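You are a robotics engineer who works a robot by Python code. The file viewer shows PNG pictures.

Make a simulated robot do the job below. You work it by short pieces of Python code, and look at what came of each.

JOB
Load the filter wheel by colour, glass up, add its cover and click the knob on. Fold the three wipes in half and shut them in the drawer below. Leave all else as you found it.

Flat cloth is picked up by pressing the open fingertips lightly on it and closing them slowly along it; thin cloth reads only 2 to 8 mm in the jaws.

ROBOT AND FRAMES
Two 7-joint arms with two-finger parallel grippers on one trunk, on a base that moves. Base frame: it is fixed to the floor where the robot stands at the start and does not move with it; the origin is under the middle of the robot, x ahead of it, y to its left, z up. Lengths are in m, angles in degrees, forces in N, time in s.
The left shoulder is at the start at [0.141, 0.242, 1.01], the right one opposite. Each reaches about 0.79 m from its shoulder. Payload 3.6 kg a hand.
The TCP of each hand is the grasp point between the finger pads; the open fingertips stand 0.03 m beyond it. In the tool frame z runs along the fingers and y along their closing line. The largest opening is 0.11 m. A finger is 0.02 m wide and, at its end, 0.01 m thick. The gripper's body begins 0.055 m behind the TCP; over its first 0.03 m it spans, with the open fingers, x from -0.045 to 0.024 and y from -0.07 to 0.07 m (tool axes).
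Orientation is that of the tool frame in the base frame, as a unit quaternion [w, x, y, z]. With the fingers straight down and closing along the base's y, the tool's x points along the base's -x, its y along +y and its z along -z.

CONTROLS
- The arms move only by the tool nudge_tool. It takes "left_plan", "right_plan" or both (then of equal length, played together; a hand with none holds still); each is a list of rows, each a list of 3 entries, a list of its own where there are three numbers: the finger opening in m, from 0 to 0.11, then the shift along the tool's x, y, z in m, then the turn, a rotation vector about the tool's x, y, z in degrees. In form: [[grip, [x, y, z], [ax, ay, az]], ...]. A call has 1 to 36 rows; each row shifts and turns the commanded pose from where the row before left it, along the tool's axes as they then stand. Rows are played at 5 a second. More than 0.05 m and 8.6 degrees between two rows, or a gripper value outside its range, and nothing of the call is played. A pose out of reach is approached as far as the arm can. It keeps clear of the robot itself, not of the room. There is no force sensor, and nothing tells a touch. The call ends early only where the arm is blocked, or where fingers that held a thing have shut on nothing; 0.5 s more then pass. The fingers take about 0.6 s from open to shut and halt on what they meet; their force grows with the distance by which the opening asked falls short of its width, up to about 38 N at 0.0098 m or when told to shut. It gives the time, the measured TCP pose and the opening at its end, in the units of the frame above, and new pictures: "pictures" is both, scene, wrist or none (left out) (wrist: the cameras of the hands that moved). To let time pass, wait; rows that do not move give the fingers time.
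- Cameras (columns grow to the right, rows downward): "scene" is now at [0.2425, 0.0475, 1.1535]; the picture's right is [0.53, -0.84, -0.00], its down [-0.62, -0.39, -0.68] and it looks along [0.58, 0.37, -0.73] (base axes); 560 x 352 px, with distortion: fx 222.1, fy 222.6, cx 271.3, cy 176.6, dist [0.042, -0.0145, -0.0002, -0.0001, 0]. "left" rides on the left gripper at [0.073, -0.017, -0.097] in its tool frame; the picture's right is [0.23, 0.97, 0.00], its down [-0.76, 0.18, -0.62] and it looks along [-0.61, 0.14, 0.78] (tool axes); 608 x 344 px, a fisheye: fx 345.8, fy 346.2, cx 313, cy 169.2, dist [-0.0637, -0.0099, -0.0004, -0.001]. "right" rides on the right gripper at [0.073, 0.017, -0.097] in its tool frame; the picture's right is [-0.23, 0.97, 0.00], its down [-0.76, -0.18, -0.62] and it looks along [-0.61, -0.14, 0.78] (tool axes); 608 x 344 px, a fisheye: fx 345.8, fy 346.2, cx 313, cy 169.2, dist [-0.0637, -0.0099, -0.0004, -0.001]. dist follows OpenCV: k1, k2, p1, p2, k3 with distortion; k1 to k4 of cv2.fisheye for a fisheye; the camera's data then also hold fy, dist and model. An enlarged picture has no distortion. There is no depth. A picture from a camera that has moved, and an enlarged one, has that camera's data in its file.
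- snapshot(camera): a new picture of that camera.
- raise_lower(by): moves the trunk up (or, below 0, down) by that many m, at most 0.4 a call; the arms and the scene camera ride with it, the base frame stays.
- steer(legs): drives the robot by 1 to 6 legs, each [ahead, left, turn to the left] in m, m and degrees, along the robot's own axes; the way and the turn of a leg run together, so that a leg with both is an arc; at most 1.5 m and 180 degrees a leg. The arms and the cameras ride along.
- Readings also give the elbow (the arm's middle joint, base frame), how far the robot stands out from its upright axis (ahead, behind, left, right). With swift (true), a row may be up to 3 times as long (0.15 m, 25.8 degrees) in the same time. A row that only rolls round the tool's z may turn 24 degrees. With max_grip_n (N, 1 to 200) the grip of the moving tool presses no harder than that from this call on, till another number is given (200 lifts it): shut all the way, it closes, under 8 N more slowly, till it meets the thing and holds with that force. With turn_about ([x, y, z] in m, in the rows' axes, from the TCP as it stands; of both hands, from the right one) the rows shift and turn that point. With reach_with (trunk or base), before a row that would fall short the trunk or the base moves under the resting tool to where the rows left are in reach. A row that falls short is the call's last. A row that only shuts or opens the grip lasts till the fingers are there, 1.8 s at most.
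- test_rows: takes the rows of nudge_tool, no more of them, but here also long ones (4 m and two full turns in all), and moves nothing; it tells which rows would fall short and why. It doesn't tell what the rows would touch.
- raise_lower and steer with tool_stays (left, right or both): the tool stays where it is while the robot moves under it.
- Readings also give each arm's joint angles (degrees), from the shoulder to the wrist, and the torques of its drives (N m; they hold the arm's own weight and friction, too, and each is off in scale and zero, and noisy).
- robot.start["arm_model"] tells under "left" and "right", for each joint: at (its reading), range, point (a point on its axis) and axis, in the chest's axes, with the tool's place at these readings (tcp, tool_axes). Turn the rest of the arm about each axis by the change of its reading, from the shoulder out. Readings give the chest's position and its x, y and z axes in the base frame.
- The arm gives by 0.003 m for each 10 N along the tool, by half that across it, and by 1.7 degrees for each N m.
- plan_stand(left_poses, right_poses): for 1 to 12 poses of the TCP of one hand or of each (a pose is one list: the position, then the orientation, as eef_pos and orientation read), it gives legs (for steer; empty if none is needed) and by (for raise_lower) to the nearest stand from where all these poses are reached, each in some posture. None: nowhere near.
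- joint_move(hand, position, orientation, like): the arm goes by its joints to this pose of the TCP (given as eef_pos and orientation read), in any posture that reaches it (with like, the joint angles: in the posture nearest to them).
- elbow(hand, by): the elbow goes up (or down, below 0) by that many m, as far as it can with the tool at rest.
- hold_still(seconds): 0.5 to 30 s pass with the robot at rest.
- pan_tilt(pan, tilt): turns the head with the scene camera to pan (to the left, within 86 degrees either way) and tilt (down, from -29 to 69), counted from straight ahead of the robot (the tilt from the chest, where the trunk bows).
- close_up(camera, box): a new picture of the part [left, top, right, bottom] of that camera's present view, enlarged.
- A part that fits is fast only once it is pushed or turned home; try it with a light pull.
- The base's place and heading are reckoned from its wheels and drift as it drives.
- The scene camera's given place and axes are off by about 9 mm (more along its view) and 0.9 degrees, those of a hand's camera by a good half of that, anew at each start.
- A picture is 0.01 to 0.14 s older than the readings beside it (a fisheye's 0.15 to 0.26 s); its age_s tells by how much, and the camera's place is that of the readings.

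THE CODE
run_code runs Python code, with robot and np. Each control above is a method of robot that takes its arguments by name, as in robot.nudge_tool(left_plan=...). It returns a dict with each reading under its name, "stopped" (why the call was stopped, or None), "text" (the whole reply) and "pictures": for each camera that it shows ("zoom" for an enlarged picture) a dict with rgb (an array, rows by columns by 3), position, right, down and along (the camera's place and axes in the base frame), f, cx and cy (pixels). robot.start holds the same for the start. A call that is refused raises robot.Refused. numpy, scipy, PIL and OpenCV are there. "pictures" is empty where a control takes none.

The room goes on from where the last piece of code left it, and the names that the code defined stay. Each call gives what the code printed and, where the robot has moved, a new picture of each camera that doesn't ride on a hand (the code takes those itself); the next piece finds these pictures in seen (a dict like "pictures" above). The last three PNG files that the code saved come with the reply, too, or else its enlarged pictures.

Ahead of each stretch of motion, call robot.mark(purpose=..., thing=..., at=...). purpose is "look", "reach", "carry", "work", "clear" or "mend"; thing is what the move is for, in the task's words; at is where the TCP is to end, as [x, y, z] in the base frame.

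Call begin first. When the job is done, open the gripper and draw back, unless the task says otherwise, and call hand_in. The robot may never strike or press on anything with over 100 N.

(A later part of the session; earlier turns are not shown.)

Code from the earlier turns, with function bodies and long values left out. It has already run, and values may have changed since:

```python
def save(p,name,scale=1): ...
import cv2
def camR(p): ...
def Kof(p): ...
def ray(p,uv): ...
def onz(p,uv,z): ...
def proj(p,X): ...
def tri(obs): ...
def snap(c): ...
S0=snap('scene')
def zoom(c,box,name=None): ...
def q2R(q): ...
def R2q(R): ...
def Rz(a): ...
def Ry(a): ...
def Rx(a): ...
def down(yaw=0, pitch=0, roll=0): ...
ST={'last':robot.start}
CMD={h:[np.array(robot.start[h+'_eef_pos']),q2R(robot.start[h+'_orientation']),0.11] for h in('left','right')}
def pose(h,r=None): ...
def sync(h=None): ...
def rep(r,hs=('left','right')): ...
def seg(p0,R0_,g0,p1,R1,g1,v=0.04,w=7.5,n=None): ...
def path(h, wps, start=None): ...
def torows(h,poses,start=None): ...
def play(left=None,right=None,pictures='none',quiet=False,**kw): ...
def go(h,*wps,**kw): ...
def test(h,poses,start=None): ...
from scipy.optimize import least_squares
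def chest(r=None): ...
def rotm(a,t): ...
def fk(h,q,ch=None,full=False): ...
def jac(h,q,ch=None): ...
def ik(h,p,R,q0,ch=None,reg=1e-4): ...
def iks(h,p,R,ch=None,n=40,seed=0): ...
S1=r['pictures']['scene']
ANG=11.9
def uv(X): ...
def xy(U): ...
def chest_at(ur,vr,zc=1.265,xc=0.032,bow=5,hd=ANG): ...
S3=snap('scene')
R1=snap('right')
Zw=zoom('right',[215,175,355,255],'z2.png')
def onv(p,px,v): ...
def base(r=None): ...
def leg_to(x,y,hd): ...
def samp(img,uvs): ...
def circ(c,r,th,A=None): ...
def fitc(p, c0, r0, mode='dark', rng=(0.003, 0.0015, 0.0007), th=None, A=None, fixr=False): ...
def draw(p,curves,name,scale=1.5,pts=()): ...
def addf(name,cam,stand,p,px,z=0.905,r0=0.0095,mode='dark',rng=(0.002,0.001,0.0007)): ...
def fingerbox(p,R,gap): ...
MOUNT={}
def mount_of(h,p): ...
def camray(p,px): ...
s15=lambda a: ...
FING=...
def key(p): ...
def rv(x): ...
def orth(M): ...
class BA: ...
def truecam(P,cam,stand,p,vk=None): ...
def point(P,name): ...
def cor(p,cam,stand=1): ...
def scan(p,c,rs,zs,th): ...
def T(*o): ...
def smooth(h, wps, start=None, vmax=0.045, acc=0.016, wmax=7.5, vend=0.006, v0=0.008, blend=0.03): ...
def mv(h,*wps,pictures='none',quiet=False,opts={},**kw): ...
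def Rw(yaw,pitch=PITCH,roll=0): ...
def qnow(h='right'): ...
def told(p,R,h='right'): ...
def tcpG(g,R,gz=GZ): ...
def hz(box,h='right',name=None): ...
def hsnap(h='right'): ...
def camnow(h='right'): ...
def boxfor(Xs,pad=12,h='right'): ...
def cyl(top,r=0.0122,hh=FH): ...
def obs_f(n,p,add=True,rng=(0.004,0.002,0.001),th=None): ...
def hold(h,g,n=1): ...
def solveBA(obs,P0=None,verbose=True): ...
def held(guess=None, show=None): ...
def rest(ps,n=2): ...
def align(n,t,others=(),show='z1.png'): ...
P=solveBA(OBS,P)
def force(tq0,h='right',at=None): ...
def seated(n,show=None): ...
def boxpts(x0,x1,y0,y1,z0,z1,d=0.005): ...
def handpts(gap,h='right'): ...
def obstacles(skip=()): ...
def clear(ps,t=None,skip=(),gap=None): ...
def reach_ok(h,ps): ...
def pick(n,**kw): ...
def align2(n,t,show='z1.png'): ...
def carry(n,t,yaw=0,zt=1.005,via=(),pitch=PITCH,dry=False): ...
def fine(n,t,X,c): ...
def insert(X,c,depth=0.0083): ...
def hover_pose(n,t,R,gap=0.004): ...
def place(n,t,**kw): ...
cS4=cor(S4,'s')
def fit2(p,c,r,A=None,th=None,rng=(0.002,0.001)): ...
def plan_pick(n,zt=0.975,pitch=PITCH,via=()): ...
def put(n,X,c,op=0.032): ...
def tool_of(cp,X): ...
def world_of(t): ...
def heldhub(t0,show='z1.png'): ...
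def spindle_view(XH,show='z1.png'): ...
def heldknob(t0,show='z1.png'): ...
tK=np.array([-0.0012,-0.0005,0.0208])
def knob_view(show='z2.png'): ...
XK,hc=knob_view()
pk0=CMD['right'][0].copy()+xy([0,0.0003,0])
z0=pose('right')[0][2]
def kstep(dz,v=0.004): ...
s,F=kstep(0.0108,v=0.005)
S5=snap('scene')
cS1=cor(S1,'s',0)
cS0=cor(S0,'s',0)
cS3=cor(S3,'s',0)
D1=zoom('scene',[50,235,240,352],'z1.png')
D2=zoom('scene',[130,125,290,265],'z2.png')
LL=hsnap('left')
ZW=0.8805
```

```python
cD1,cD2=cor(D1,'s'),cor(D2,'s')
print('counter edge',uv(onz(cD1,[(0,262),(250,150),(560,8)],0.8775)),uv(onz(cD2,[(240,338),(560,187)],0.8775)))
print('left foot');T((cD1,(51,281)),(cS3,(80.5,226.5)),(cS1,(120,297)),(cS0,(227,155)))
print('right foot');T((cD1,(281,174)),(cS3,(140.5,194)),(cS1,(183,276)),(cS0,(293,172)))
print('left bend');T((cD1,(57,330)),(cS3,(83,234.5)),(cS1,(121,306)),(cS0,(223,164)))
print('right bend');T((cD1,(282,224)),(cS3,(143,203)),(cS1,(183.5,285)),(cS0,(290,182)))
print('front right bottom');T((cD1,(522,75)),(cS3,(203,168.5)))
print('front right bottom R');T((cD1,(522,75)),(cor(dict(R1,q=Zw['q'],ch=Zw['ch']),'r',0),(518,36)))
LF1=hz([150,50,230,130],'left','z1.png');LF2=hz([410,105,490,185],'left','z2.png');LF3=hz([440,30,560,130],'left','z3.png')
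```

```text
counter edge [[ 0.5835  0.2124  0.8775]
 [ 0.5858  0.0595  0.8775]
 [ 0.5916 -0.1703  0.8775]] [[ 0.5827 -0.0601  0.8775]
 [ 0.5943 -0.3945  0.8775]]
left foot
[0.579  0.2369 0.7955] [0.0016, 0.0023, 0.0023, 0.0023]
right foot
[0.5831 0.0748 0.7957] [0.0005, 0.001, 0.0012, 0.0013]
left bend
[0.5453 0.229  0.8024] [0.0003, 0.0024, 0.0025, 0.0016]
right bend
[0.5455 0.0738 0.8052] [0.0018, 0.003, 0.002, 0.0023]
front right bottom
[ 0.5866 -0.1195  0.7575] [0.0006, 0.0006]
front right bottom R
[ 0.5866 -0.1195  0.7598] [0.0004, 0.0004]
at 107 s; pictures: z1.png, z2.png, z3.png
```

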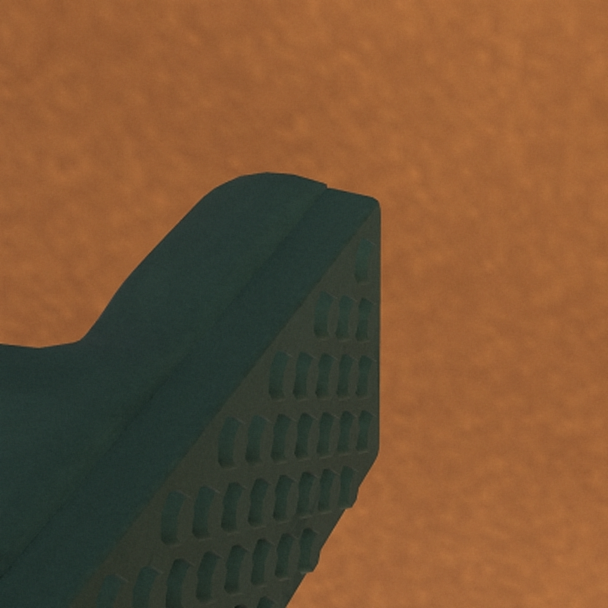

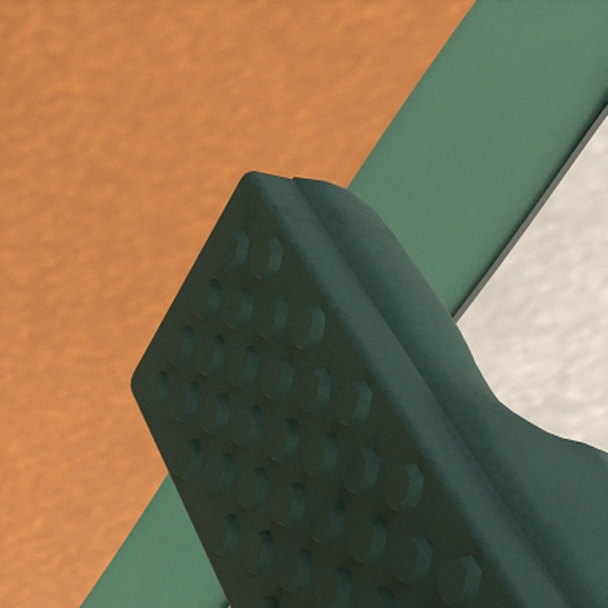

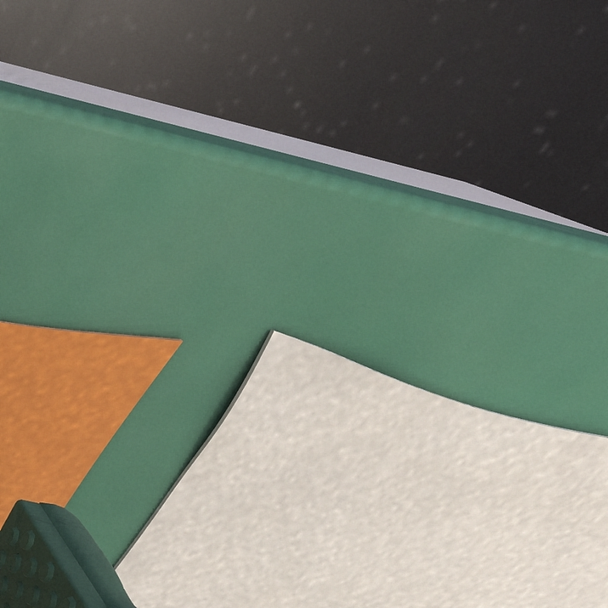

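```python
MOUNT['left']=mount_of('left',LL)
FING['left']=[(camray(LF1,(381,199)),1,-0.0549),(camray(LF1,(379,455)),-1,-0.0549),(camray(LF2,(249,170)),1,0.0549),(camray(LF2,(129,384)),-1,0.0549)]
def fl(x):
    mo,mR=MOUNT['left']; o=mo+mR@x[:3];R=mR@rv(x[3:]);fr=[]
    for v,sx,y in FING['left']:
        m=R.T@(np.array([sx*0.0095,y,0.03])-o); fr.append((m/np.linalg.norm(m)-v)/0.002)
    return np.r_[np.ravel(fr),x[:3]/0.004,x[3:]/0.006]
s=least_squares(fl,np.zeros(6),x_scale=0.001); P['l']=s.x; P['kl']=np.array([0.]); print(s.x*1e3,np.abs(s.fun[:12]).max())
cL=cor(LF3,'l'); print('orange/white corners by left cam',uv(onz(cL,[(182,340),(273,331)],ZW)))
for a,b in (((182,340),(5,324)),): T((cL,a),(cS4,b))
A2=13.0
def RW(yaw,pitch=0,lean=0): # lean>0: body leans back toward the robot (about the counter's v axis)
    return Rz(A2)@Ry(-lean)@down(yaw,pitch)
def chest_at(ur,vr,zc=1.265,xc=0.032,bow=5,hd=A2):
    return (xy([ur,vr,0])+Rz(hd)@np.array([xc,0,zc]),Rz(hd)@Ry(bow))
def show(h,t,R,ch,n=16):
    s=iks(h,xy(t),R,ch,n=n); a=[x for x in s if x[1][5]>0][:1]+[x for x in s if x[1][5]<0][:1]
    print(h,t,[(round(mg),np.round(q).astype(int).tolist(),np.round(uv(el),2).tolist()) for mg,q,el in a])
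for zc,xc,bow in ((1.265,0.032,5),(1.19,0.058,9.5)):
    ch=chest_at(0.15,-0.08,zc,xc,bow); print('chest',zc)
    show('left',[0.553,0.154,0.79],RW(-90,0,45),ch); show('left',[0.32,0.154,0.79],RW(-90,0,45),ch)
    show('left',[0.74,-0.03,0.91],RW(-90),ch); show('right',[0.74,-0.21,0.91],RW(90),ch)
    show('left',[0.41,0.13,0.81],RW(-90),ch); show('right',[0.41,-0.05,0.81],RW(90),ch)
```

```text
[-3.7843  2.0001  2.1244 -0.3754 -1.3278 -0.2944] 0.25501953699667845
orange/white corners by left cam [[0.6167 0.2869 0.8805]
 [0.61   0.3058 0.8805]]
[0.6179 0.2902 0.8756] [0.0, 0.0]
chest 1.265
left [0.553, 0.154, 0.79] [(13, [-1, 32, -35, 107, 151, 59, 128], [0.19, 0.31, 0.99]), (37, [3, 37, -42, 107, 2, -60, -12], [0.21, 0.33, 1.0])]
left [0.32, 0.154, 0.79] [(13, [-53, 16, -12, 123, 134, 29, 131], [-0.04, 0.24, 1.08]), (21, [-21, 52, -61, 123, -32, -73, 27], [0.11, 0.39, 1.07])]
left [0.74, -0.03, 0.91] [(15, [77, -8, -83, 24, -133, 92, 96], [0.49, 0.09, 1.17]), (14, [73, -9, -67, 24, 87, -97, -29], [0.48, 0.09, 1.16])]
right [0.74, -0.21, 0.91] [(30, [75, 13, -84, 50, -134, 94, 98], [0.5, -0.36, 1.16]), (35, [70, 12, -70, 49, 94, -102, -24], [0.49, -0.35, 1.14])]
left [0.41, 0.13, 0.81] [(11, [-6, 25, -25, 122, 153, 125, 80], [0.16, 0.28, 0.97]), (22, [14, 45, -54, 122, 67, -107, 4], [0.25, 0.37, 1.03])]
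right [0.41, -0.05, 0.81] [(22, [11, -1, -55, 100, 136, 132, 98], [0.25, -0.29, 0.96]), (28, [23, 5, -68, 100, 64, -127, 26], [0.31, -0.32, 0.97])]
chest 1.19
left [0.553, 0.154, 0.79] [(16, [21, 52, -61, 125, 148, 79, 144], [0.28, 0.4, 0.98]), (19, [5, 44, -40, 125, 12, -76, -9], [0.22, 0.36, 0.95])]
left [0.32, 0.154, 0.79] [(5, [12, 62, -101, 139, 95, 104, 161], [0.22, 0.42, 1.01]), (5, [-27, 58, -59, 139, -32, -82, 25], [0.12, 0.41, 1.03])]
left [0.74, -0.03, 0.91] [(26, [100, 3, -112, 55, -102, 86, 115], [0.54, 0.16, 1.18]), (26, [79, 3, -66, 55, 99, -118, -4], [0.52, 0.16, 1.09])]
right [0.74, -0.21, 0.91] [(37, [101, 20, -110, 69, -106, 86, 112], [0.54, -0.4, 1.18]), (42, [75, 19, -63, 69, 103, -121, -6], [0.52, -0.39, 1.07])]
left [0.41, 0.13, 0.81] [(5, [-2, 27, -25, 139, 137, 153, 66], [0.19, 0.29, 0.9]), (5, [29, 53, -61, 139, 80, -118, 22], [0.3, 0.4, 0.99])]
right [0.41, -0.05, 0.81] [(6, [93, -4, -123, 115, -132, 75, -166], [0.54, -0.27, 1.14]), (5, [29, 4, -69, 115, 91, -159, 57], [0.35, -0.31, 0.9])]
at 107 s; pictures: none, as the robot has not moved
```

```python
R=CMD['right'][1]; pn=pk0+[0,0,-0.0132]
robot.mark(purpose='clear',thing='knob',at=(pn+[0,0,0.06]).tolist())
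ps=[(pn,R,0.0),(pn,R,0.034)]
play(right=ps,quiet=True)
r=play(right=smooth('right',[dict(p=pn+[0,0,0.035],b=0.015),dict(p=pn+xy([0.02,0,0.065]),g=0.05,R=Rw(12,8))]))
WZ=zoom('scene',[255,135,335,205],'z1.png')
g=xy([0.15,-0.11,0]); lg=leg_to(g[0],g[1],A2); print(lg)
robot.mark(purpose='reach',thing='drawer',at=xy([0.48,0.19,1.0]).tolist())
r=robot.steer(legs=[lg]); ST['last']=r; sync(); rep(r); print(base(),uv([*base()[:2],0]),r['chest position'],r['stands out'])
S6=snap('scene');save(S6,'s.png',2); L6=hsnap('left'); save(L6,'l.png',1.5)
```

```text
t 109.0 stopped: None
  right [ 0.7574 -0.1982  1.0467] err mm [ 0.5 -0.2  0.9] deg [-0.1  0.3 -0.2] gap 0.0509 j [53.5, 44.8, -46.6, 125.9, 121.2, -142.3, 107.5] tq [8.99, 4.77, 5.94, 1.9, -0.15, 0.07, 0.1]
[-0.1498931979506857, 0.03189345090968102, 1.0]
t 110.7 stopped: None
  left [0.4235 0.2951 0.997 ] err mm [0. 0. 0.] deg [0. 0. 0.] gap 0.1098 j [-49.1, 118.3, 29.9, 132.1, -115.7, 69.3, -135.4] tq [9.17, 4.55, 5.22, -0.17, -0.06, 0.0, 0.06]
  right [ 0.6059 -0.1905  1.0473] err mm [0. 0. 0.] deg [0. 0. 0.] gap 0.0509 j [53.5, 44.8, -46.6, 125.9, 121.2, -142.2, 107.5] tq [9.04, 3.99, 5.73, 1.94, -0.17, 0.0, 0.12]
[ 0.1689 -0.0763 13.1   ] [ 0.1495 -0.1095  0.    ] [0.1991, -0.0702, 1.266] [0.44, 0.33, 0.59, 0.52]
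at 111 s; pictures: scene, z1.png, s.png, l.png
```

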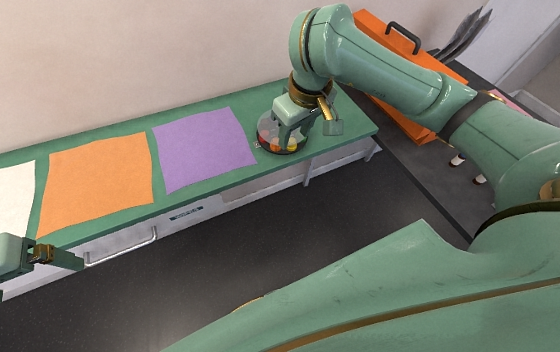

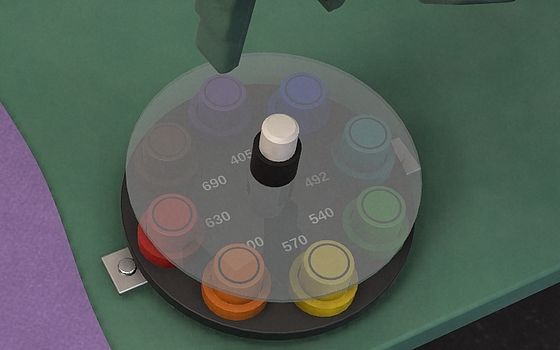

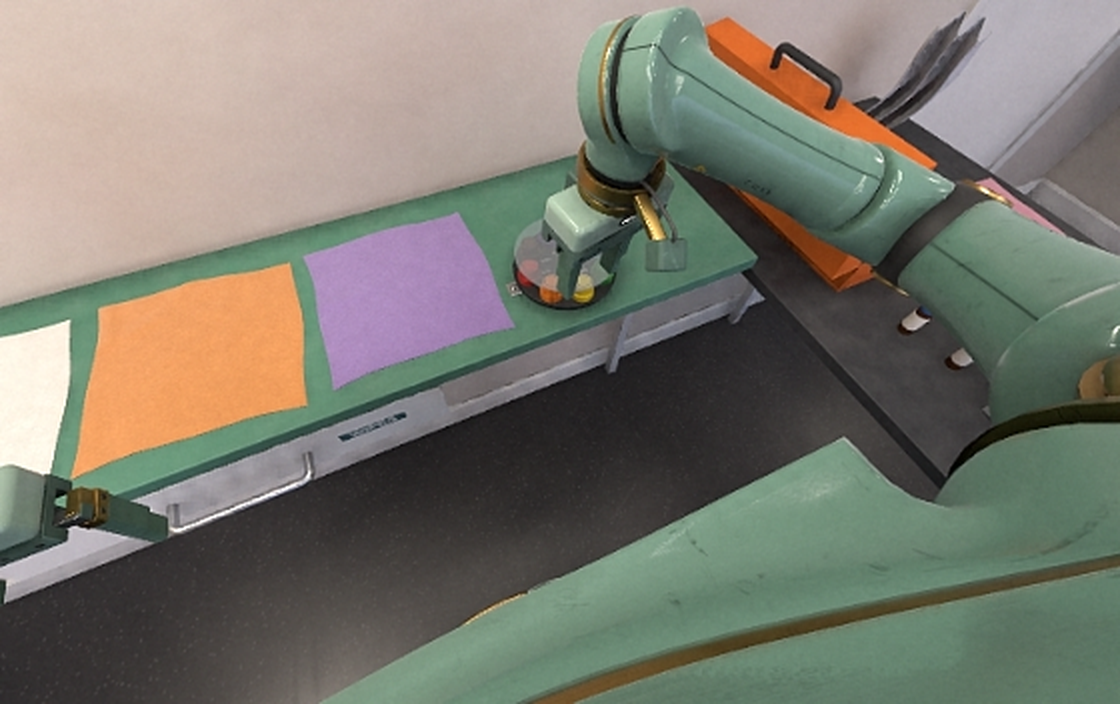

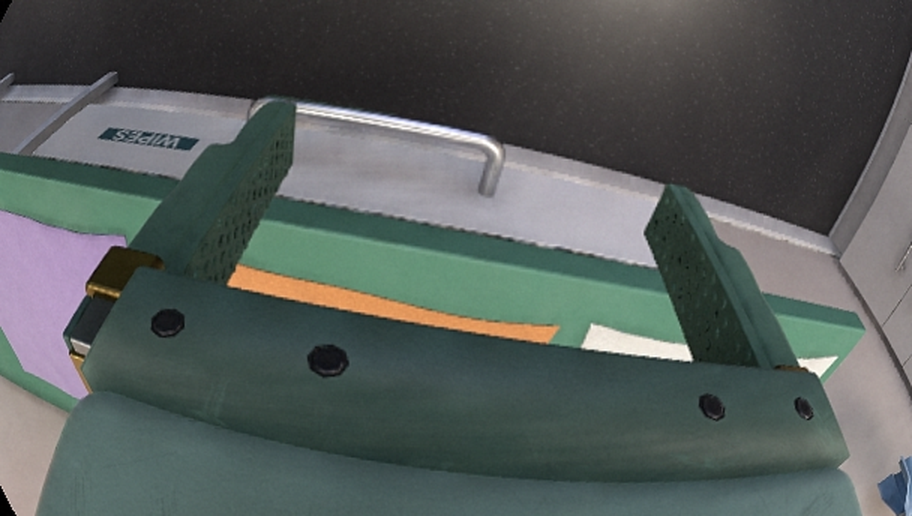

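```python
H1=zoom('scene',[75,205,175,275],'z1.png'); H2=hz([150,40,370,160],'left','z2.png')
q0=qnow('left')
for tgt,lean in (([0.44,0.155,0.94],40),([0.42,0.155,0.97],35)):
    R=RW(-90,0,lean); s=[x for x in iks('left',xy(tgt),R,n=30)]
    for mg,q,el in s[:10]:
        U=[]
        for a in np.linspace(0,1,25):
            p,Rr,pts,_=fk('left',q0+(q-q0)*a,full=True); U.append(uv(p+handpts(0.11,'left')@Rr.T))
        U=np.vstack(U); over=U[U[:,0]>0.57]
        print(tgt,round(mg),np.round(q),np.round(uv(el),2),'umax',U[:,0].max().round(3),'zmin',U[:,2].min().round(3),'zmin over counter',over[:,2].min().round(3) if len(over) else None,'dq',np.abs(q-q0).max().round())
```

```text
at 111 s; pictures: z1.png, z2.png
```

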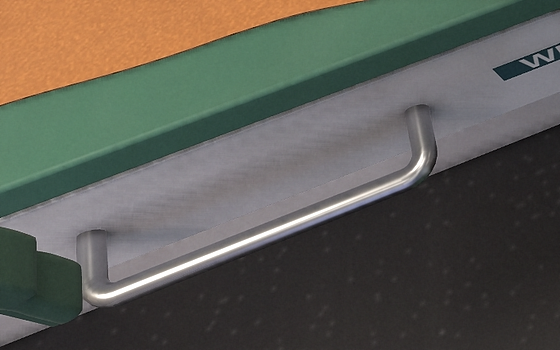

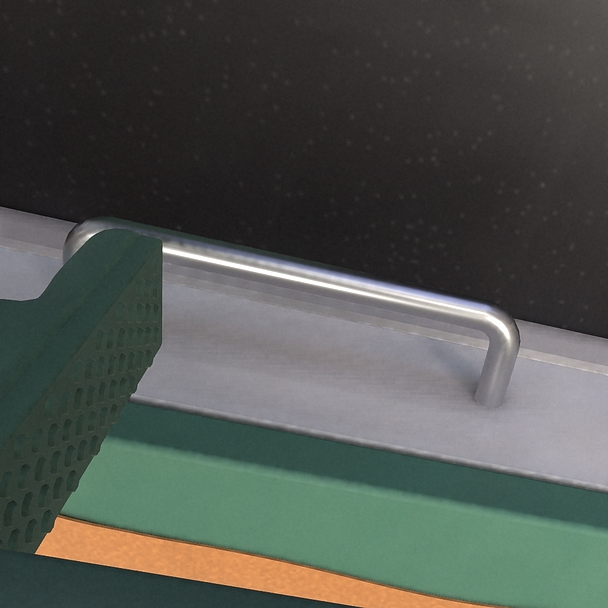

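```python
cH1,cH2=cor(H1,'s'),cor(H2,'l')
T((cH1,(92,236)),(cH2,(488,400)),(cD1,(51,281)));T((cH1,(96,297)),(cH2,(506,322)),(cD1,(54,333)));T((cH1,(425,172)),(cH2,(80,232)),(cD1,(285,224)))
for tgt,lean in (([0.50,0.16,0.94],20),([0.49,0.16,0.96],10)):
    R=RW(-90,0,lean); s=[x for x in iks('left',xy(tgt),R,n=30)]
    for mg,q,el in s[:12]:
        U=[]
        for a in np.linspace(0,1,25):
            p,Rr,pts,_=fk('left',q0+(q-q0)*a,full=True); U.append(uv(p+handpts(0.11,'left')@Rr.T))
        U=np.vstack(U); over=U[U[:,0]>0.57]
        print(tgt,round(mg),np.round(q),np.round(uv(el),2),'umax',U[:,0].max().round(3),'zmin',U[:,2].min().round(3),'zmin over counter',over[:,2].min().round(3) if len(over) else None,'dq',np.abs(q-q0).max().round())
```

```text
[0.5801 0.2352 0.8008] [0.0015, 0.0026, 0.0011]
[0.5459 0.2329 0.8008] [0.0004, 0.0011, 0.0011]
[0.5474 0.0747 0.8023] [0.0016, 0.0028, 0.0014]
[0.5, 0.16, 0.94] 9 [ 48.  66. -73. 135.  68. -92.   8.] [0.3  0.41 1.16] umax 0.64 zmin 0.887 zmin over counter 0.931 dq 183.0
[0.5, 0.16, 0.94] 9 [ 52.  67. -77. 135.  67. -91.   9.] [0.3  0.41 1.17] umax 0.639 zmin 0.887 zmin over counter 0.931 dq 183.0
[0.5, 0.16, 0.94] 9 [ 58.  67. -83. 135.  67. -89.  10.] [0.31 0.41 1.18] umax 0.638 zmin 0.887 zmin over counter 0.931 dq 183.0
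[0.5, 0.16, 0.94] 9 [  22.   58.  -41.  135.   70. -105.    1.] [0.26 0.39 1.1 ] umax 0.647 zmin 0.887 zmin over counter 0.931 dq 186.0
[0.5, 0.16, 0.94] 9 [   6.   41.  -20.  135.   71. -122.   -7.] [0.22 0.33 1.02] umax 0.652 zmin 0.886 zmin over counter 0.931 dq 191.0
[0.5, 0.16, 0.94] 9 [   0.   13.   -2.  135.   67. -141.  -24.] [0.2  0.2  0.96] umax 0.646 zmin 0.882 zmin over counter 0.931 dq 210.0
[0.5, 0.16, 0.94] 9 [  0.   9.   0. 135. 133. 143.  40.] [0.2  0.18 0.95] umax 0.573 zmin 0.887 zmin over counter 0.931 dq 248.0
[0.5, 0.16, 0.94] 6 [-60. 136.  22. 135.  50. -55.  36.] [0.41 0.35 1.34] umax 0.591 zmin 0.887 zmin over counter 0.931 dq 171.0
[0.5, 0.16, 0.94] 6 [ 107.   57. -140.  135. -158.   68.  166.] [0.37 0.39 1.28] umax 0.573 zmin 0.875 zmin over counter 0.931 dq 302.0
[0.5, 0.16, 0.94] 3 [  85.   66. -114.  135. -161.   79.  150.] [0.34 0.41 1.23] umax 0.573 zmin 0.883 zmin over counter 0.931 dq 286.0
[0.5, 0.16, 0.94] 2 [   5.  -21.   16.  135.   40. -140.  -64.] [0.22 0.03 0.97] umax 0.624 zmin 0.88 zmin over counter 0.929 dq 209.0
[0.5, 0.16, 0.94] 1 [-56. 146.  14. 135.  42. -48.  47.] [0.43 0.31 1.37] umax 0.58 zmin 0.887 zmin over counter 0.931 dq 183.0
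[0.49, 0.16, 0.96] 10 [  74.   67.  -93.  134. -149.   91.  134.] [0.33 0.41 1.21] umax 0.564 zmin 0.911 zmin over counter None dq 270.0
[0.49, 0.16, 0.96] 10 [  56.   66.  -73.  134.   87. -100.    8.] [0.31 0.41 1.18] umax 0.654 zmin 0.913 zmin over counter 0.947 dq 203.0
[0.49, 0.16, 0.96] 10 [  31.   58.  -44.  134.   91. -116.    7.] [0.29 0.39 1.11] umax 0.66 zmin 0.912 zmin over counter 0.946 dq 206.0
[0.49, 0.16, 0.96] 10 [ 57.  66. -74. 134.  87. -99.   8.] [0.31 0.41 1.18] umax 0.653 zmin 0.913 zmin over counter 0.947 dq 203.0
[0.49, 0.16, 0.96] 10 [  20.   50.  -30.  134.   94. -129.    8.] [0.27 0.37 1.07] umax 0.662 zmin 0.91 zmin over counter 0.944 dq 209.0
[0.49, 0.16, 0.96] 10 [ 12.  36. -16. 134. 154. 152.  65.] [0.25 0.31 1.01] umax 0.592 zmin 0.915 zmin over counter 0.948 dq 270.0
[0.49, 0.16, 0.96] 9 [  11.   34.  -15.  134.  102. -155.   13.] [0.25 0.3  1.01] umax 0.662 zmin 0.905 zmin over counter 0.942 dq 224.0
[0.49, 0.16, 0.96] 7 [ 114.   57. -140.  134. -137.   67.  155.] [0.37 0.39 1.31] umax 0.564 zmin 0.894 zmin over counter None dq 291.0
[0.49, 0.16, 0.96] 2 [  39.   62.  -53.  134. -162.  110.  116.] [0.3  0.4  1.14] umax 0.564 zmin 0.913 zmin over counter None dq 252.0
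[0.49, 0.16, 0.96] 1 [-50. 146.  15. 134.  66. -39.  23.] [0.42 0.31 1.39] umax 0.586 zmin 0.916 zmin over counter 0.947 dq 182.0
[0.49, 0.16, 0.96] 1 [ 14.  40. -19. 134. 163. 145.  75.] [0.25 0.33 1.03] umax 0.605 zmin 0.915 zmin over counter 0.949 dq 279.0
[0.49, 0.16, 0.96] 1 [ -54.  137.   22.  134. -133.   50.  171.] [0.4  0.34 1.36] umax 0.586 zmin 0.916 zmin over counter 1.063 dq 306.0
at 111 s; pictures: none, as the robot has not moved
```

```python
BAR=xy([0.5465,0.154,0.801]); RB=RW(-90,0,50)
t=xy([0.50,0.158,0.93]);R=RW(-90,0,25)
robot.mark(purpose='reach',thing='drawer handle',at=(BAR-0.018*RB[:,2]).tolist())
r=robot.joint_move(hand='left',position=t.tolist(),orientation=R2q(R),like=[22,58,-41,135,66,-100,1])
CMD['left'][0]=t;CMD['left'][1]=R; rep(r,('left',))
ps=smooth('left',[dict(p=BAR-0.065*RB[:,2],R=RB,g=0.036)]); assert reach_ok('left',ps)
r=play(left=rest(ps,1))
L7=hsnap('left'); cL7=cor(L7,'l'); bar=BAR+np.outer(np.linspace(-0.08,0.08,17),Rz(A2)[:,1])
draw(cL7,[bar],'l.png',2)
```

```text
t 115.2 stopped: None
  left [0.4569 0.2576 0.9301] err mm [ 0.2 -0.1  0.1] deg [-0.  0. -0.] gap 0.1098 j [16.0, 58.3, -40.5, 136.5, 58.9, -99.3, -0.7] tq [6.13, 6.74, 5.01, 4.07, -0.31, 0.13, 0.04]
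t 116.7 stopped: None
  left [0.4546 0.2517 0.8433] err mm [ 0.1 -0.5  0.5] deg [-0.2  0.1  0. ] gap 0.0361 j [-3.3, 52.2, -46.4, 123.2, -5.5, -64.8, 4.6] tq [4.05, 5.63, 3.39, 5.2, -0.48, -0.04, 0.02]
at 117 s; pictures: scene, l.png
```

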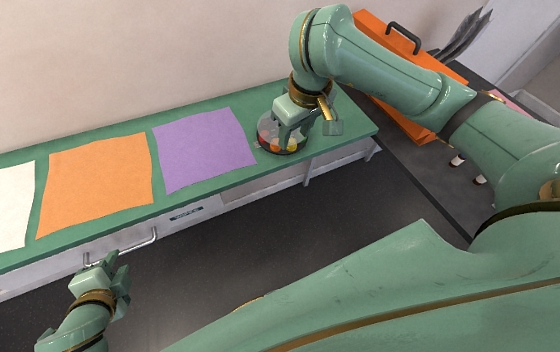

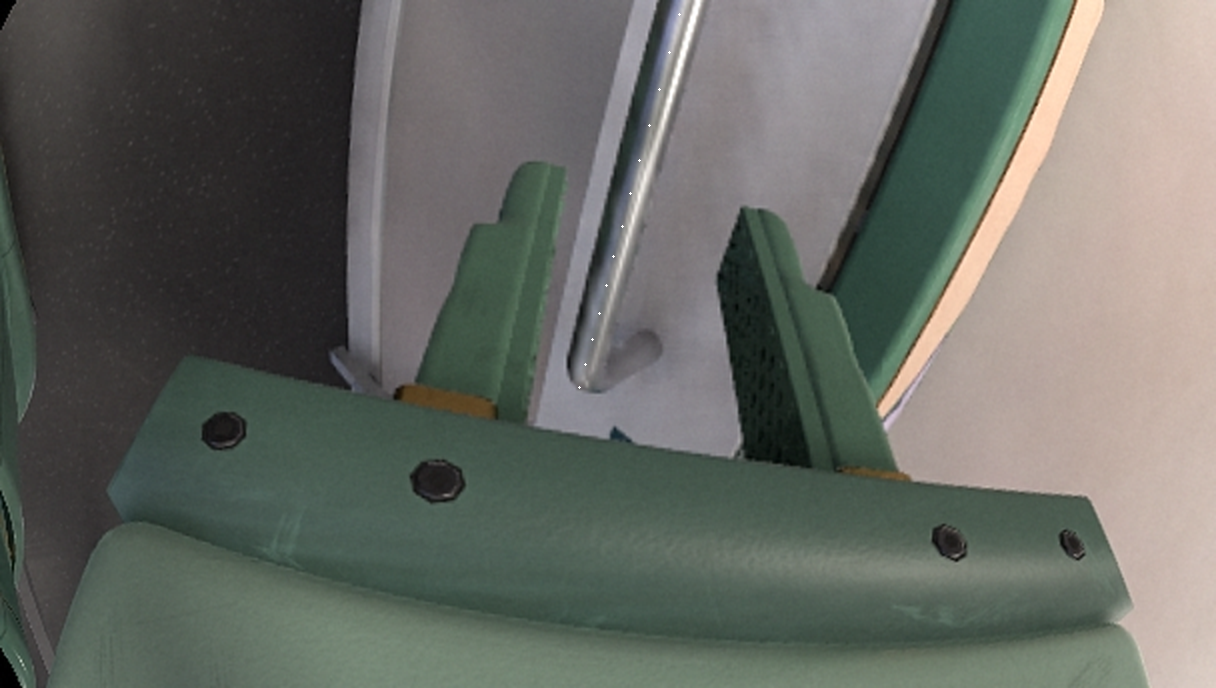

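```python
for px in [(2,85),(10,130),(17,175),(10,212),(11,270),(20,320),(35,338)]:
    print(px,onv(cL7,px,-0.11),onv(cL7,px,-0.02))
tg=BAR-0.016*RB[:,2]
ps=smooth('left',[dict(p=tg,g=0.03)])
r=play(left=ps+[(tg,RB,0.03),(tg,RB,0.0)],max_grip_n=38); tqL=r['left_joint torques']
L8=hsnap('left'); save(L8,'l.png',1.5)
```

```text
(2, 85) [ 0.3494 -0.11   -0.0088] [ 0.3657 -0.02    0.2362]
(10, 130) [ 0.3674 -0.11    0.2578] [ 0.3787 -0.02    0.4302]
(17, 175) [ 0.3673 -0.11    0.412 ] [ 0.3787 -0.02    0.5424]
(10, 212) [ 0.3381 -0.11    0.4871] [ 0.3574 -0.02    0.5971]
(11, 270) [ 0.3131 -0.11    0.586 ] [ 0.3392 -0.02    0.669 ]
(20, 320) [ 0.2996 -0.11    0.6573] [ 0.3294 -0.02    0.7209]
(35, 338) [ 0.3112 -0.11    0.6868] [ 0.3378 -0.02    0.7424]
t 118.2 stopped: None
  left [0.4918 0.2607 0.8119] err mm [0.7 0.1 0.6] deg [-0.2  0.1  0. ] gap 0.0118 j [3.0, 47.4, -48.0, 112.3, -5.5, -58.4, 1.3] tq [4.38, 5.31, 3.09, 4.82, -0.28, 0.15, 0.02]
at 118 s; pictures: scene, l.png
```

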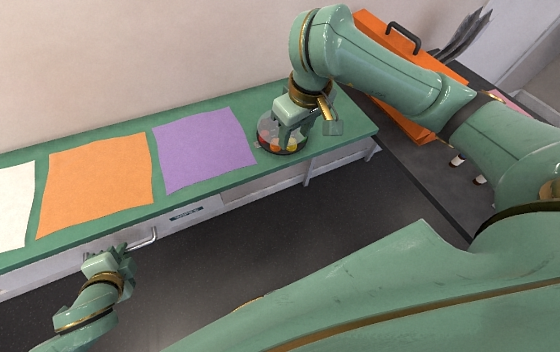

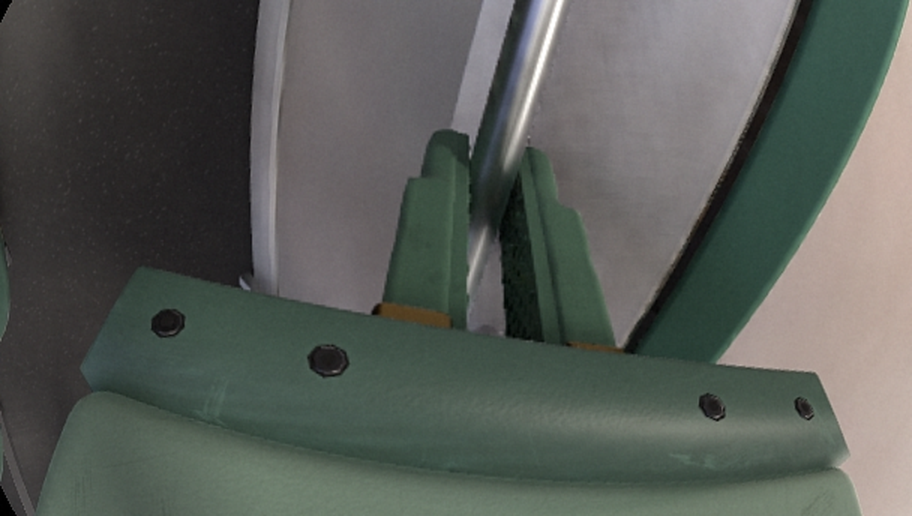

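```python
EU=Rz(A2)[:,0]; EV=Rz(A2)[:,1]; pb0=CMD['left'][0].copy(); pm0=pose('left')[0]
ps=smooth('left',[dict(p=pb0-0.17*EU)],vmax=0.022,acc=0.006,v0=0.004,vend=0.008); assert reach_ok('left',ps)
robot.mark(purpose='work',thing='drawer',at=(pb0-0.22*EU).tolist())
r=play(left=ps); print('pulled',(pm0-pose('left')[0])@EU,r['left_elbow'])
S7=snap('scene'); save(S7,'s.png',2); L9=hsnap('left'); save(L9,'l.png',1.5)
```

```text
t 120.7 stopped: None
  left [0.326  0.2208 0.8116] err mm [ 0.6 -1.6  0.3] deg [-0.2 -0.2 -0.3] gap 0.0118 j [-24.9, 54.3, -49.3, 124.3, -34.8, -64.7, 23.2] tq [-0.41, 6.82, 2.06, 3.47, -0.51, -1.01, 0.02]
pulled 0.1705261038097122 [0.0281, 0.3841, 1.0821]
at 121 s; pictures: scene, s.png, l.png
```

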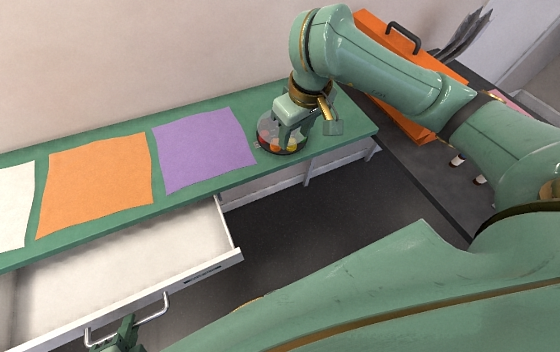

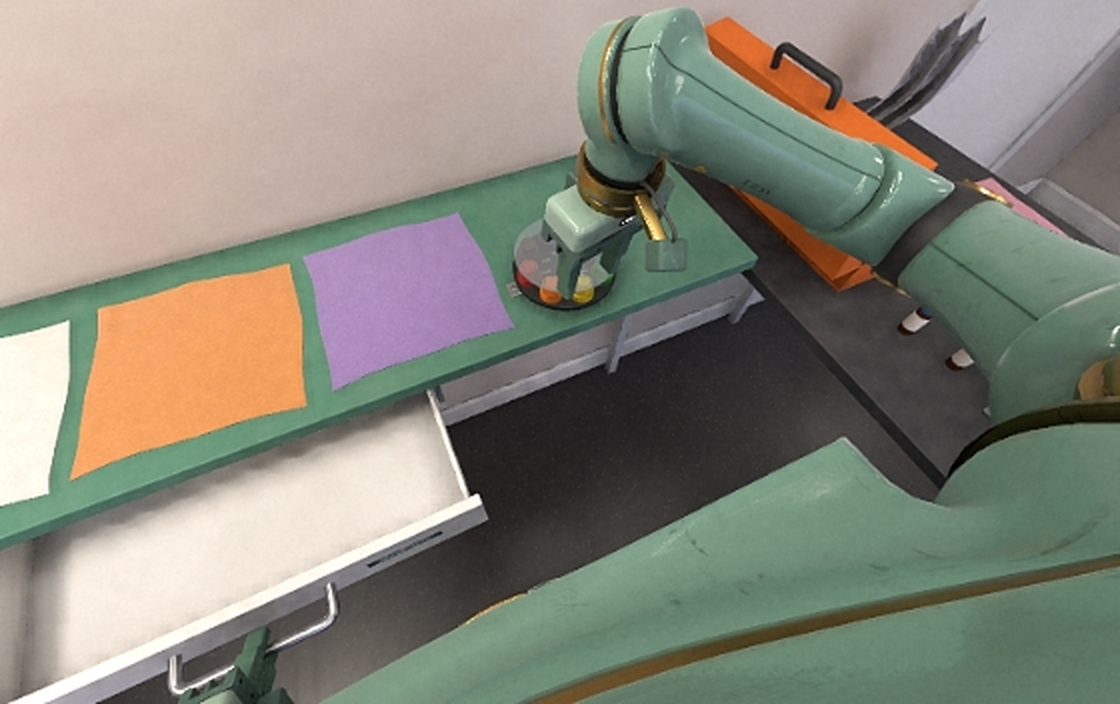

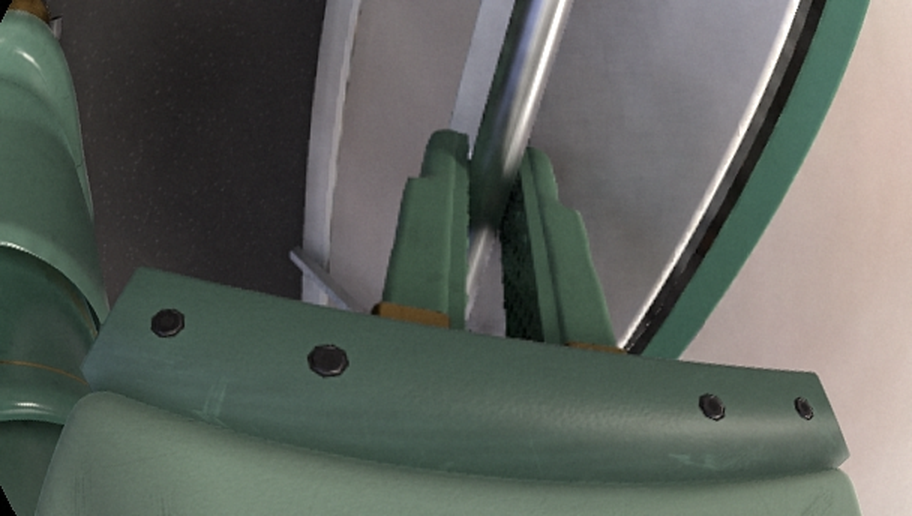

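```python
cL9=cor(L9,'l'); cS7=cor(S7,'s')
for px in [(45,35),(58,110),(62,150),(71,208),(55,245),(40,300)]:
    print(px,onv(cL9,px,-0.11),onv(cL9,px,-0.04))
E1=zoom('scene',[165,180,265,285],'z1.png'); E2=zoom('scene',[0,250,110,352],'z2.png'); cE1,cE2=cor(E1,'s'),cor(E2,'s')
print(force(tqL,'left'))
```

```text
(45, 35) [ 0.4073 -0.11   -0.352 ] [ 0.3794 -0.04   -0.093 ]
(58, 110) [ 0.3588 -0.11    0.2402] [ 0.3413 -0.04    0.3725]
(62, 150) [ 0.3347 -0.11    0.3774] [ 0.3224 -0.04    0.4803]
(71, 208) [ 0.3089 -0.11    0.5113] [ 0.3021 -0.04    0.5856]
(55, 245) [ 0.2639 -0.11    0.5567] [ 0.2666 -0.04    0.6213]
(40, 300) [ 0.2108 -0.11    0.6176] [ 0.225  -0.04    0.6691]
[10.824  -7.9545 -8.2342]
at 121 s; pictures: z1.png, z2.png
```

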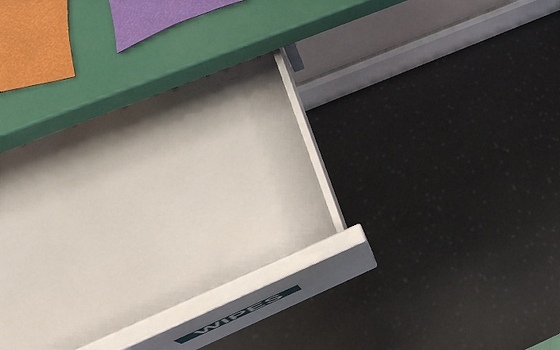

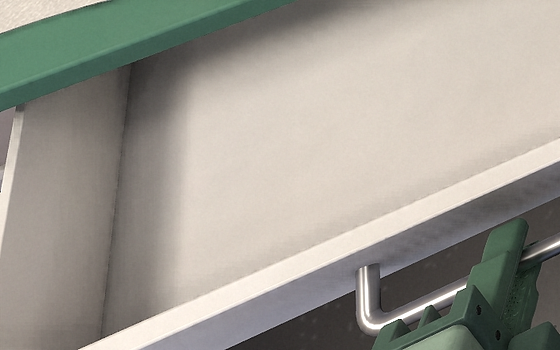

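```python
def onu(p,px,u):
    d=uv(ray(p,px));o=uv(p['position']);return o+d*(u-o[0])/d[0]
print('face top/bottom right',onu(cE1,(366,239),0.4165),onu(cE1,(376,266),0.4165),'back of front',uv(onz(cE1,(359,224),0.845)))
for z in (0.82,0.83,0.84):
    print(z,'right wall inner top',uv(onz(cE1,[(274,53),(333,233)],z))[:,:2].ravel(),'left inner top',uv(onz(cE2,[(24,108),(0,262)],z))[:,:2].ravel())
for z in (0.76,0.77,0.78):
    print(z,'left floor line',uv(onz(cE2,[(131,66),(102,335)],z))[:,:2].ravel())
print('counter underside',onu(cE1,(280,47),0.589))
```

```text
face top/bottom right [ 0.4165 -0.1237  0.8491] [ 0.4165 -0.1225  0.7589] back of front [ 0.4295 -0.1224  0.845 ]
0.82 right wall inner top [ 0.601  -0.1016  0.4378 -0.1018] left inner top [0.5887 0.426  0.494  0.4224]
0.83 right wall inner top [ 0.5953 -0.1022  0.435  -0.1024] left inner top [0.5832 0.4163 0.4902 0.4128]
0.84 right wall inner top [ 0.5897 -0.1027  0.4322 -0.1029] left inner top [0.5778 0.4066 0.4864 0.4031]
0.76 left floor line [0.6242 0.4168 0.4448 0.4123]
0.77 left floor line [0.6187 0.4082 0.4421 0.4037]
0.78 left floor line [0.6132 0.3995 0.4394 0.3952]
counter underside [ 0.589  -0.1091  0.8472]
at 121 s; pictures: none, as the robot has not moved
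```

```python
A3=13.5; EU=Rz(A3)[:,0]; EV=Rz(A3)[:,1]
ps=smooth('left',[dict(p=pb0-0.2*EU-0.0005*EV),dict(p=pb0-0.225*EU-0.0005*EV,v=0.008)],vmax=0.012,acc=0.006,v0=0.006,vend=0.004); assert reach_ok('left',ps)
r=play(left=ps); E=(pm0-pose('left')[0])@EU; print('pulled',E)
L10=hsnap('left'); save(L10,'l.png',1.5)
```

```text
t 122.4 stopped: None
  left [0.2722 0.2079 0.8116] err mm [-0.2  0.3  0.3] deg [-0.3 -0.2 -0.5] gap 0.0118 j [-33.4, 54.6, -50.6, 124.2, -45.3, -67.3, 30.7] tq [-3.24, 4.82, -0.99, 4.69, -0.04, 0.03, -0.04]
pulled 0.2258583497309216
at 122 s; pictures: scene, l.png
```

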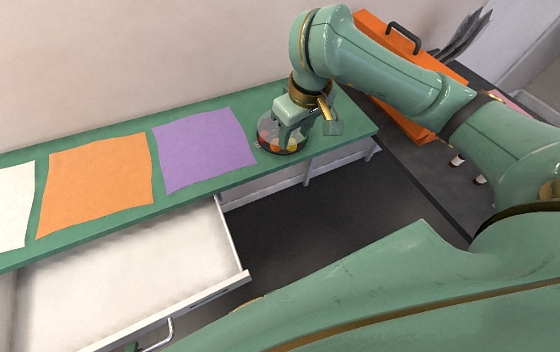

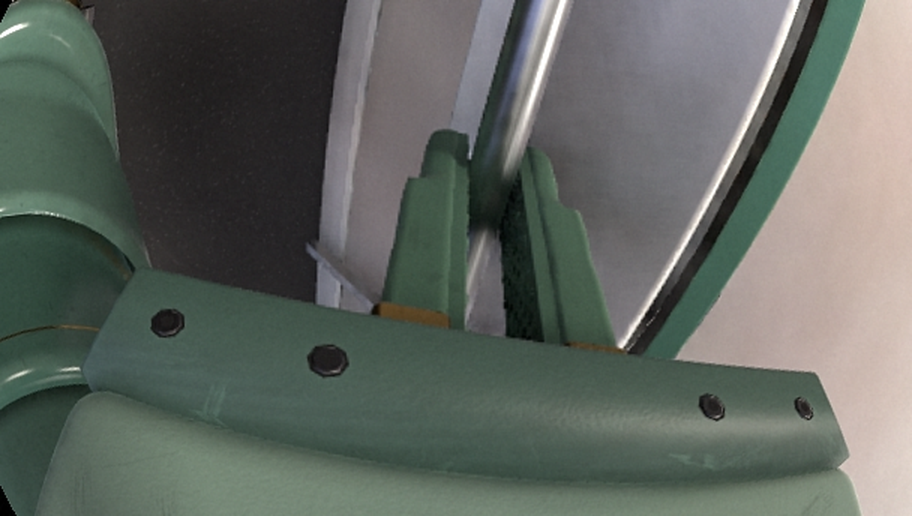

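```python
def wipe_outline(cp,seed,z=ZW,tol=28):
    img=cv2.GaussianBlur(cp['rgb'],(0,0),1.2); lab=cv2.cvtColor(img,cv2.COLOR_RGB2LAB).astype(float); s=proj(cp,seed).astype(int)
    ref=lab[s[1]-4:s[1]+5,s[0]-4:s[0]+5].reshape(-1,3).mean(0); d=np.linalg.norm((lab-ref)*[0.35,1,1],axis=-1)
    m=(d<tol).astype(np.uint8); m=cv2.morphologyEx(m,cv2.MORPH_OPEN,np.ones((3,3),np.uint8)); n,lb=cv2.connectedComponents(m); m=(lb==lb[s[1],s[0]]).astype(np.uint8)
    c=max(cv2.findContours(m,cv2.RETR_EXTERNAL,cv2.CHAIN_APPROX_NONE)[0],key=len)[:,0]
    U=uv(onz(cp,c,z)); cs=np.array([U[(U[:,0]*a+U[:,1]*b).argmax()] for a,b in((1,1),(1,-1),(-1,-1),(-1,1))])
    return U,cs
Z=cor(zoom('scene',[135,95,275,205],'z1.png'),'s'); U,cs=wipe_outline(Z,xy([0.74,-0.12,ZW]),tol=22); print(cs); PUR=(U,cs)
Z=cor(zoom('scene',[20,120,180,250]),'s'); U,cs=wipe_outline(Z,xy([0.74,0.155,ZW]),tol=30); print(cs)
def pinch_pts(cs,inset=0.03):
    l=(cs[0]+cs[3])/2; r=(cs[1]+cs[2])/2; d=(l-r)/np.linalg.norm(l-r); return l-inset*d,r+inset*d,np.degrees(np.arctan2(-d[0],d[1]))
pl,pr_,ang=pinch_pts(PUR[1]); print(pl,pr_,ang)
RL,RR=down(ANG+ang-90),down(ANG+ang+90)
p0=CMD['left'][0]
psL=smooth('left',[dict(p=p0-0.04*RB[:,2],g=0.03,b=0.02),dict(p=xy([0.29,0.15,0.898]),R=RW(-90,0,56),g=0.03,b=0.03),dict(p=xy([0.44,0.12,0.905]),R=RW(-90,0,45),b=0.05),dict(p=xy([0.58,0.05,0.965]),R=RW(-90,0,18),b=0.06),dict(p=xy([pl[0],pl[1],0.965]),R=RL,g=0.04,b=0.03),dict(p=xy([pl[0],pl[1],0.94]))],start=[p0,RB,0.03])
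psR=smooth('right',[dict(p=xy([pr_[0]-0.03,pr_[1]-0.01,1.02]),R=RR,g=0.04,b=0.04),dict(p=xy([pr_[0],pr_[1],0.94]))])
print(len(psL),len(psR)); test('left',psL);test('right',psR)
def dmin(ps,h):
    out=9
    for p,R,g in ps:
        Q=uv(p+handpts(g,h)@R.T); uf=0.583-E
        m=(Q[:,0]>uf-0.004)&(Q[:,0]<uf+0.02)&(Q[:,1]>-0.13)&(Q[:,1]<0.44)
        if m.any(): out=min(out,Q[m,2].min()-0.848)
        m=Q[:,0]>0.578
        if m.any(): out=min(out,Q[m,2].min()-0.881)
    return out
print(dmin(psL[2:],'left'),dmin(psR,'right'))
```

```text
[[ 0.864   0.0058  0.8805]
 [ 0.8698 -0.2411  0.8805]
 [ 0.6186 -0.2436  0.8805]
 [ 0.6148  0.0047  0.8805]]
[[0.8659 0.2738 0.8805]
 [0.8569 0.0283 0.8805]
 [0.6067 0.0378 0.8805]
 [0.6138 0.286  0.8805]]
[ 0.74   -0.0247  0.8805] [ 0.7436 -0.2123  0.8805] 1.0928627222853642
16 15
every row is in reach
every row is in reach
0.019382197386583977 0.025999999999999912
at 122 s; pictures: scene, z1.png
```

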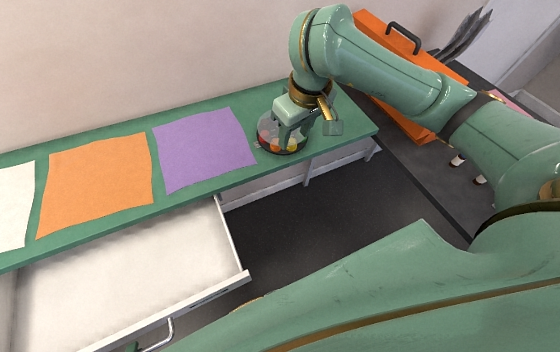

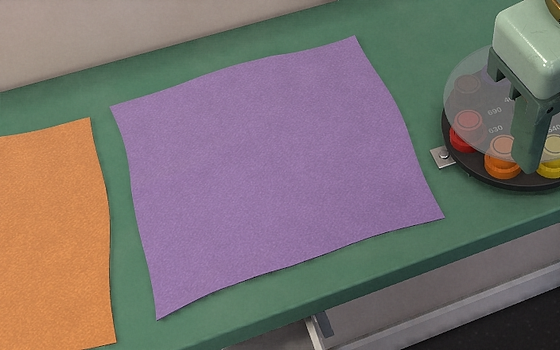

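```python
def midline(U,cs,inset=0.03):
    l,r,ang=pinch_pts(cs,inset); out=[]
    for p in (l,r):
        m=np.abs(U[:,1]-p[1])<0.004; far=np.median(U[m&(U[:,0]>p[0]+0.08),0]); near=np.median(U[m&(U[:,0]<p[0]-0.08),0])
        print('near/far',round(near,4),round(far,4),'len',round(far-near,4),'mid',round((far+near)/2,4),'corner mid',round(p[0],4)); out.append(np.array([((far+near)/2+p[0])/2,p[1],ZW]))
    return out[0],out[1],ang
pl,pr_,ang=midline(*PUR)
robot.mark(purpose='clear',thing='drawer handle',at=(p0-0.04*RB[:,2]).tolist())
play(left=hold('left',0.03,1),quiet=True)
psL=smooth('left',[dict(p=p0-0.04*RB[:,2],g=0.03,b=0.02),dict(p=xy([0.29,0.15,0.898]),R=RW(-90,0,56),g=0.03,b=0.03),dict(p=xy([0.44,0.12,0.905]),R=RW(-90,0,45),b=0.05),dict(p=xy([0.58,0.05,0.965]),R=RW(-90,0,18),b=0.06),dict(p=xy([pl[0],pl[1],0.965]),R=RL,g=0.04,b=0.03),dict(p=xy([pl[0],pl[1],0.935]))],vmax=0.04)
psR=smooth('right',[dict(p=xy([pr_[0]-0.03,pr_[1]-0.01,1.02]),R=RR,g=0.04,b=0.04),dict(p=xy([pr_[0],pr_[1],0.935]))],wmax=6.3)
robot.mark(purpose='reach',thing='purple wipe',at=xy([pr_[0],pr_[1],0.913]).tolist())
r=play(left=rest(psL,1),right=rest(psR,1)); print(uv(r['left_elbow']),uv(r['right_elbow']))
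La,Ra=hsnap('left'),hsnap('right'); cLa,cRa=cor(La,'l'),cor(Ra,'r')
draw(cLa,[xy(PUR[0][::25])],'l.png',1.5,pts=[xy(pl),xy(pr_)]);draw(cRa,[xy(PUR[0][::25])],'r.png',1.5,pts=[xy(pl),xy(pr_)])
```

```text
near/far 0.619 0.8655 len 0.2465 mid 0.7422 corner mid 0.74
near/far 0.6214 0.868 len 0.2466 mid 0.7447 corner mid 0.7436
t 127.6 stopped: None
  left [0.7304 0.1288 0.9356] err mm [0.1 0.2 0.6] deg [-0.2 -0.  -0.2] gap 0.0391 j [65.0, -5.1, -38.7, 40.2, 69.1, -115.5, -24.0] tq [17.64, -1.79, 2.25, 4.94, -0.01, 0.06, 0.03]
  right [ 0.7725 -0.0549  0.9347] err mm [ 0.6 -0.6 -0.3] deg [ 0.1 -0.1  0.1] gap 0.0391 j [63.9, 3.4, -44.6, 48.1, 78.1, -117.2, -21.5] tq [13.78, -1.36, 3.14, 4.4, -0.01, -0.09, 0.18]
[0.4753 0.0931 1.1298] [ 0.4857 -0.3424  1.1209]
at 128 s; pictures: scene, l.png, r.png
```

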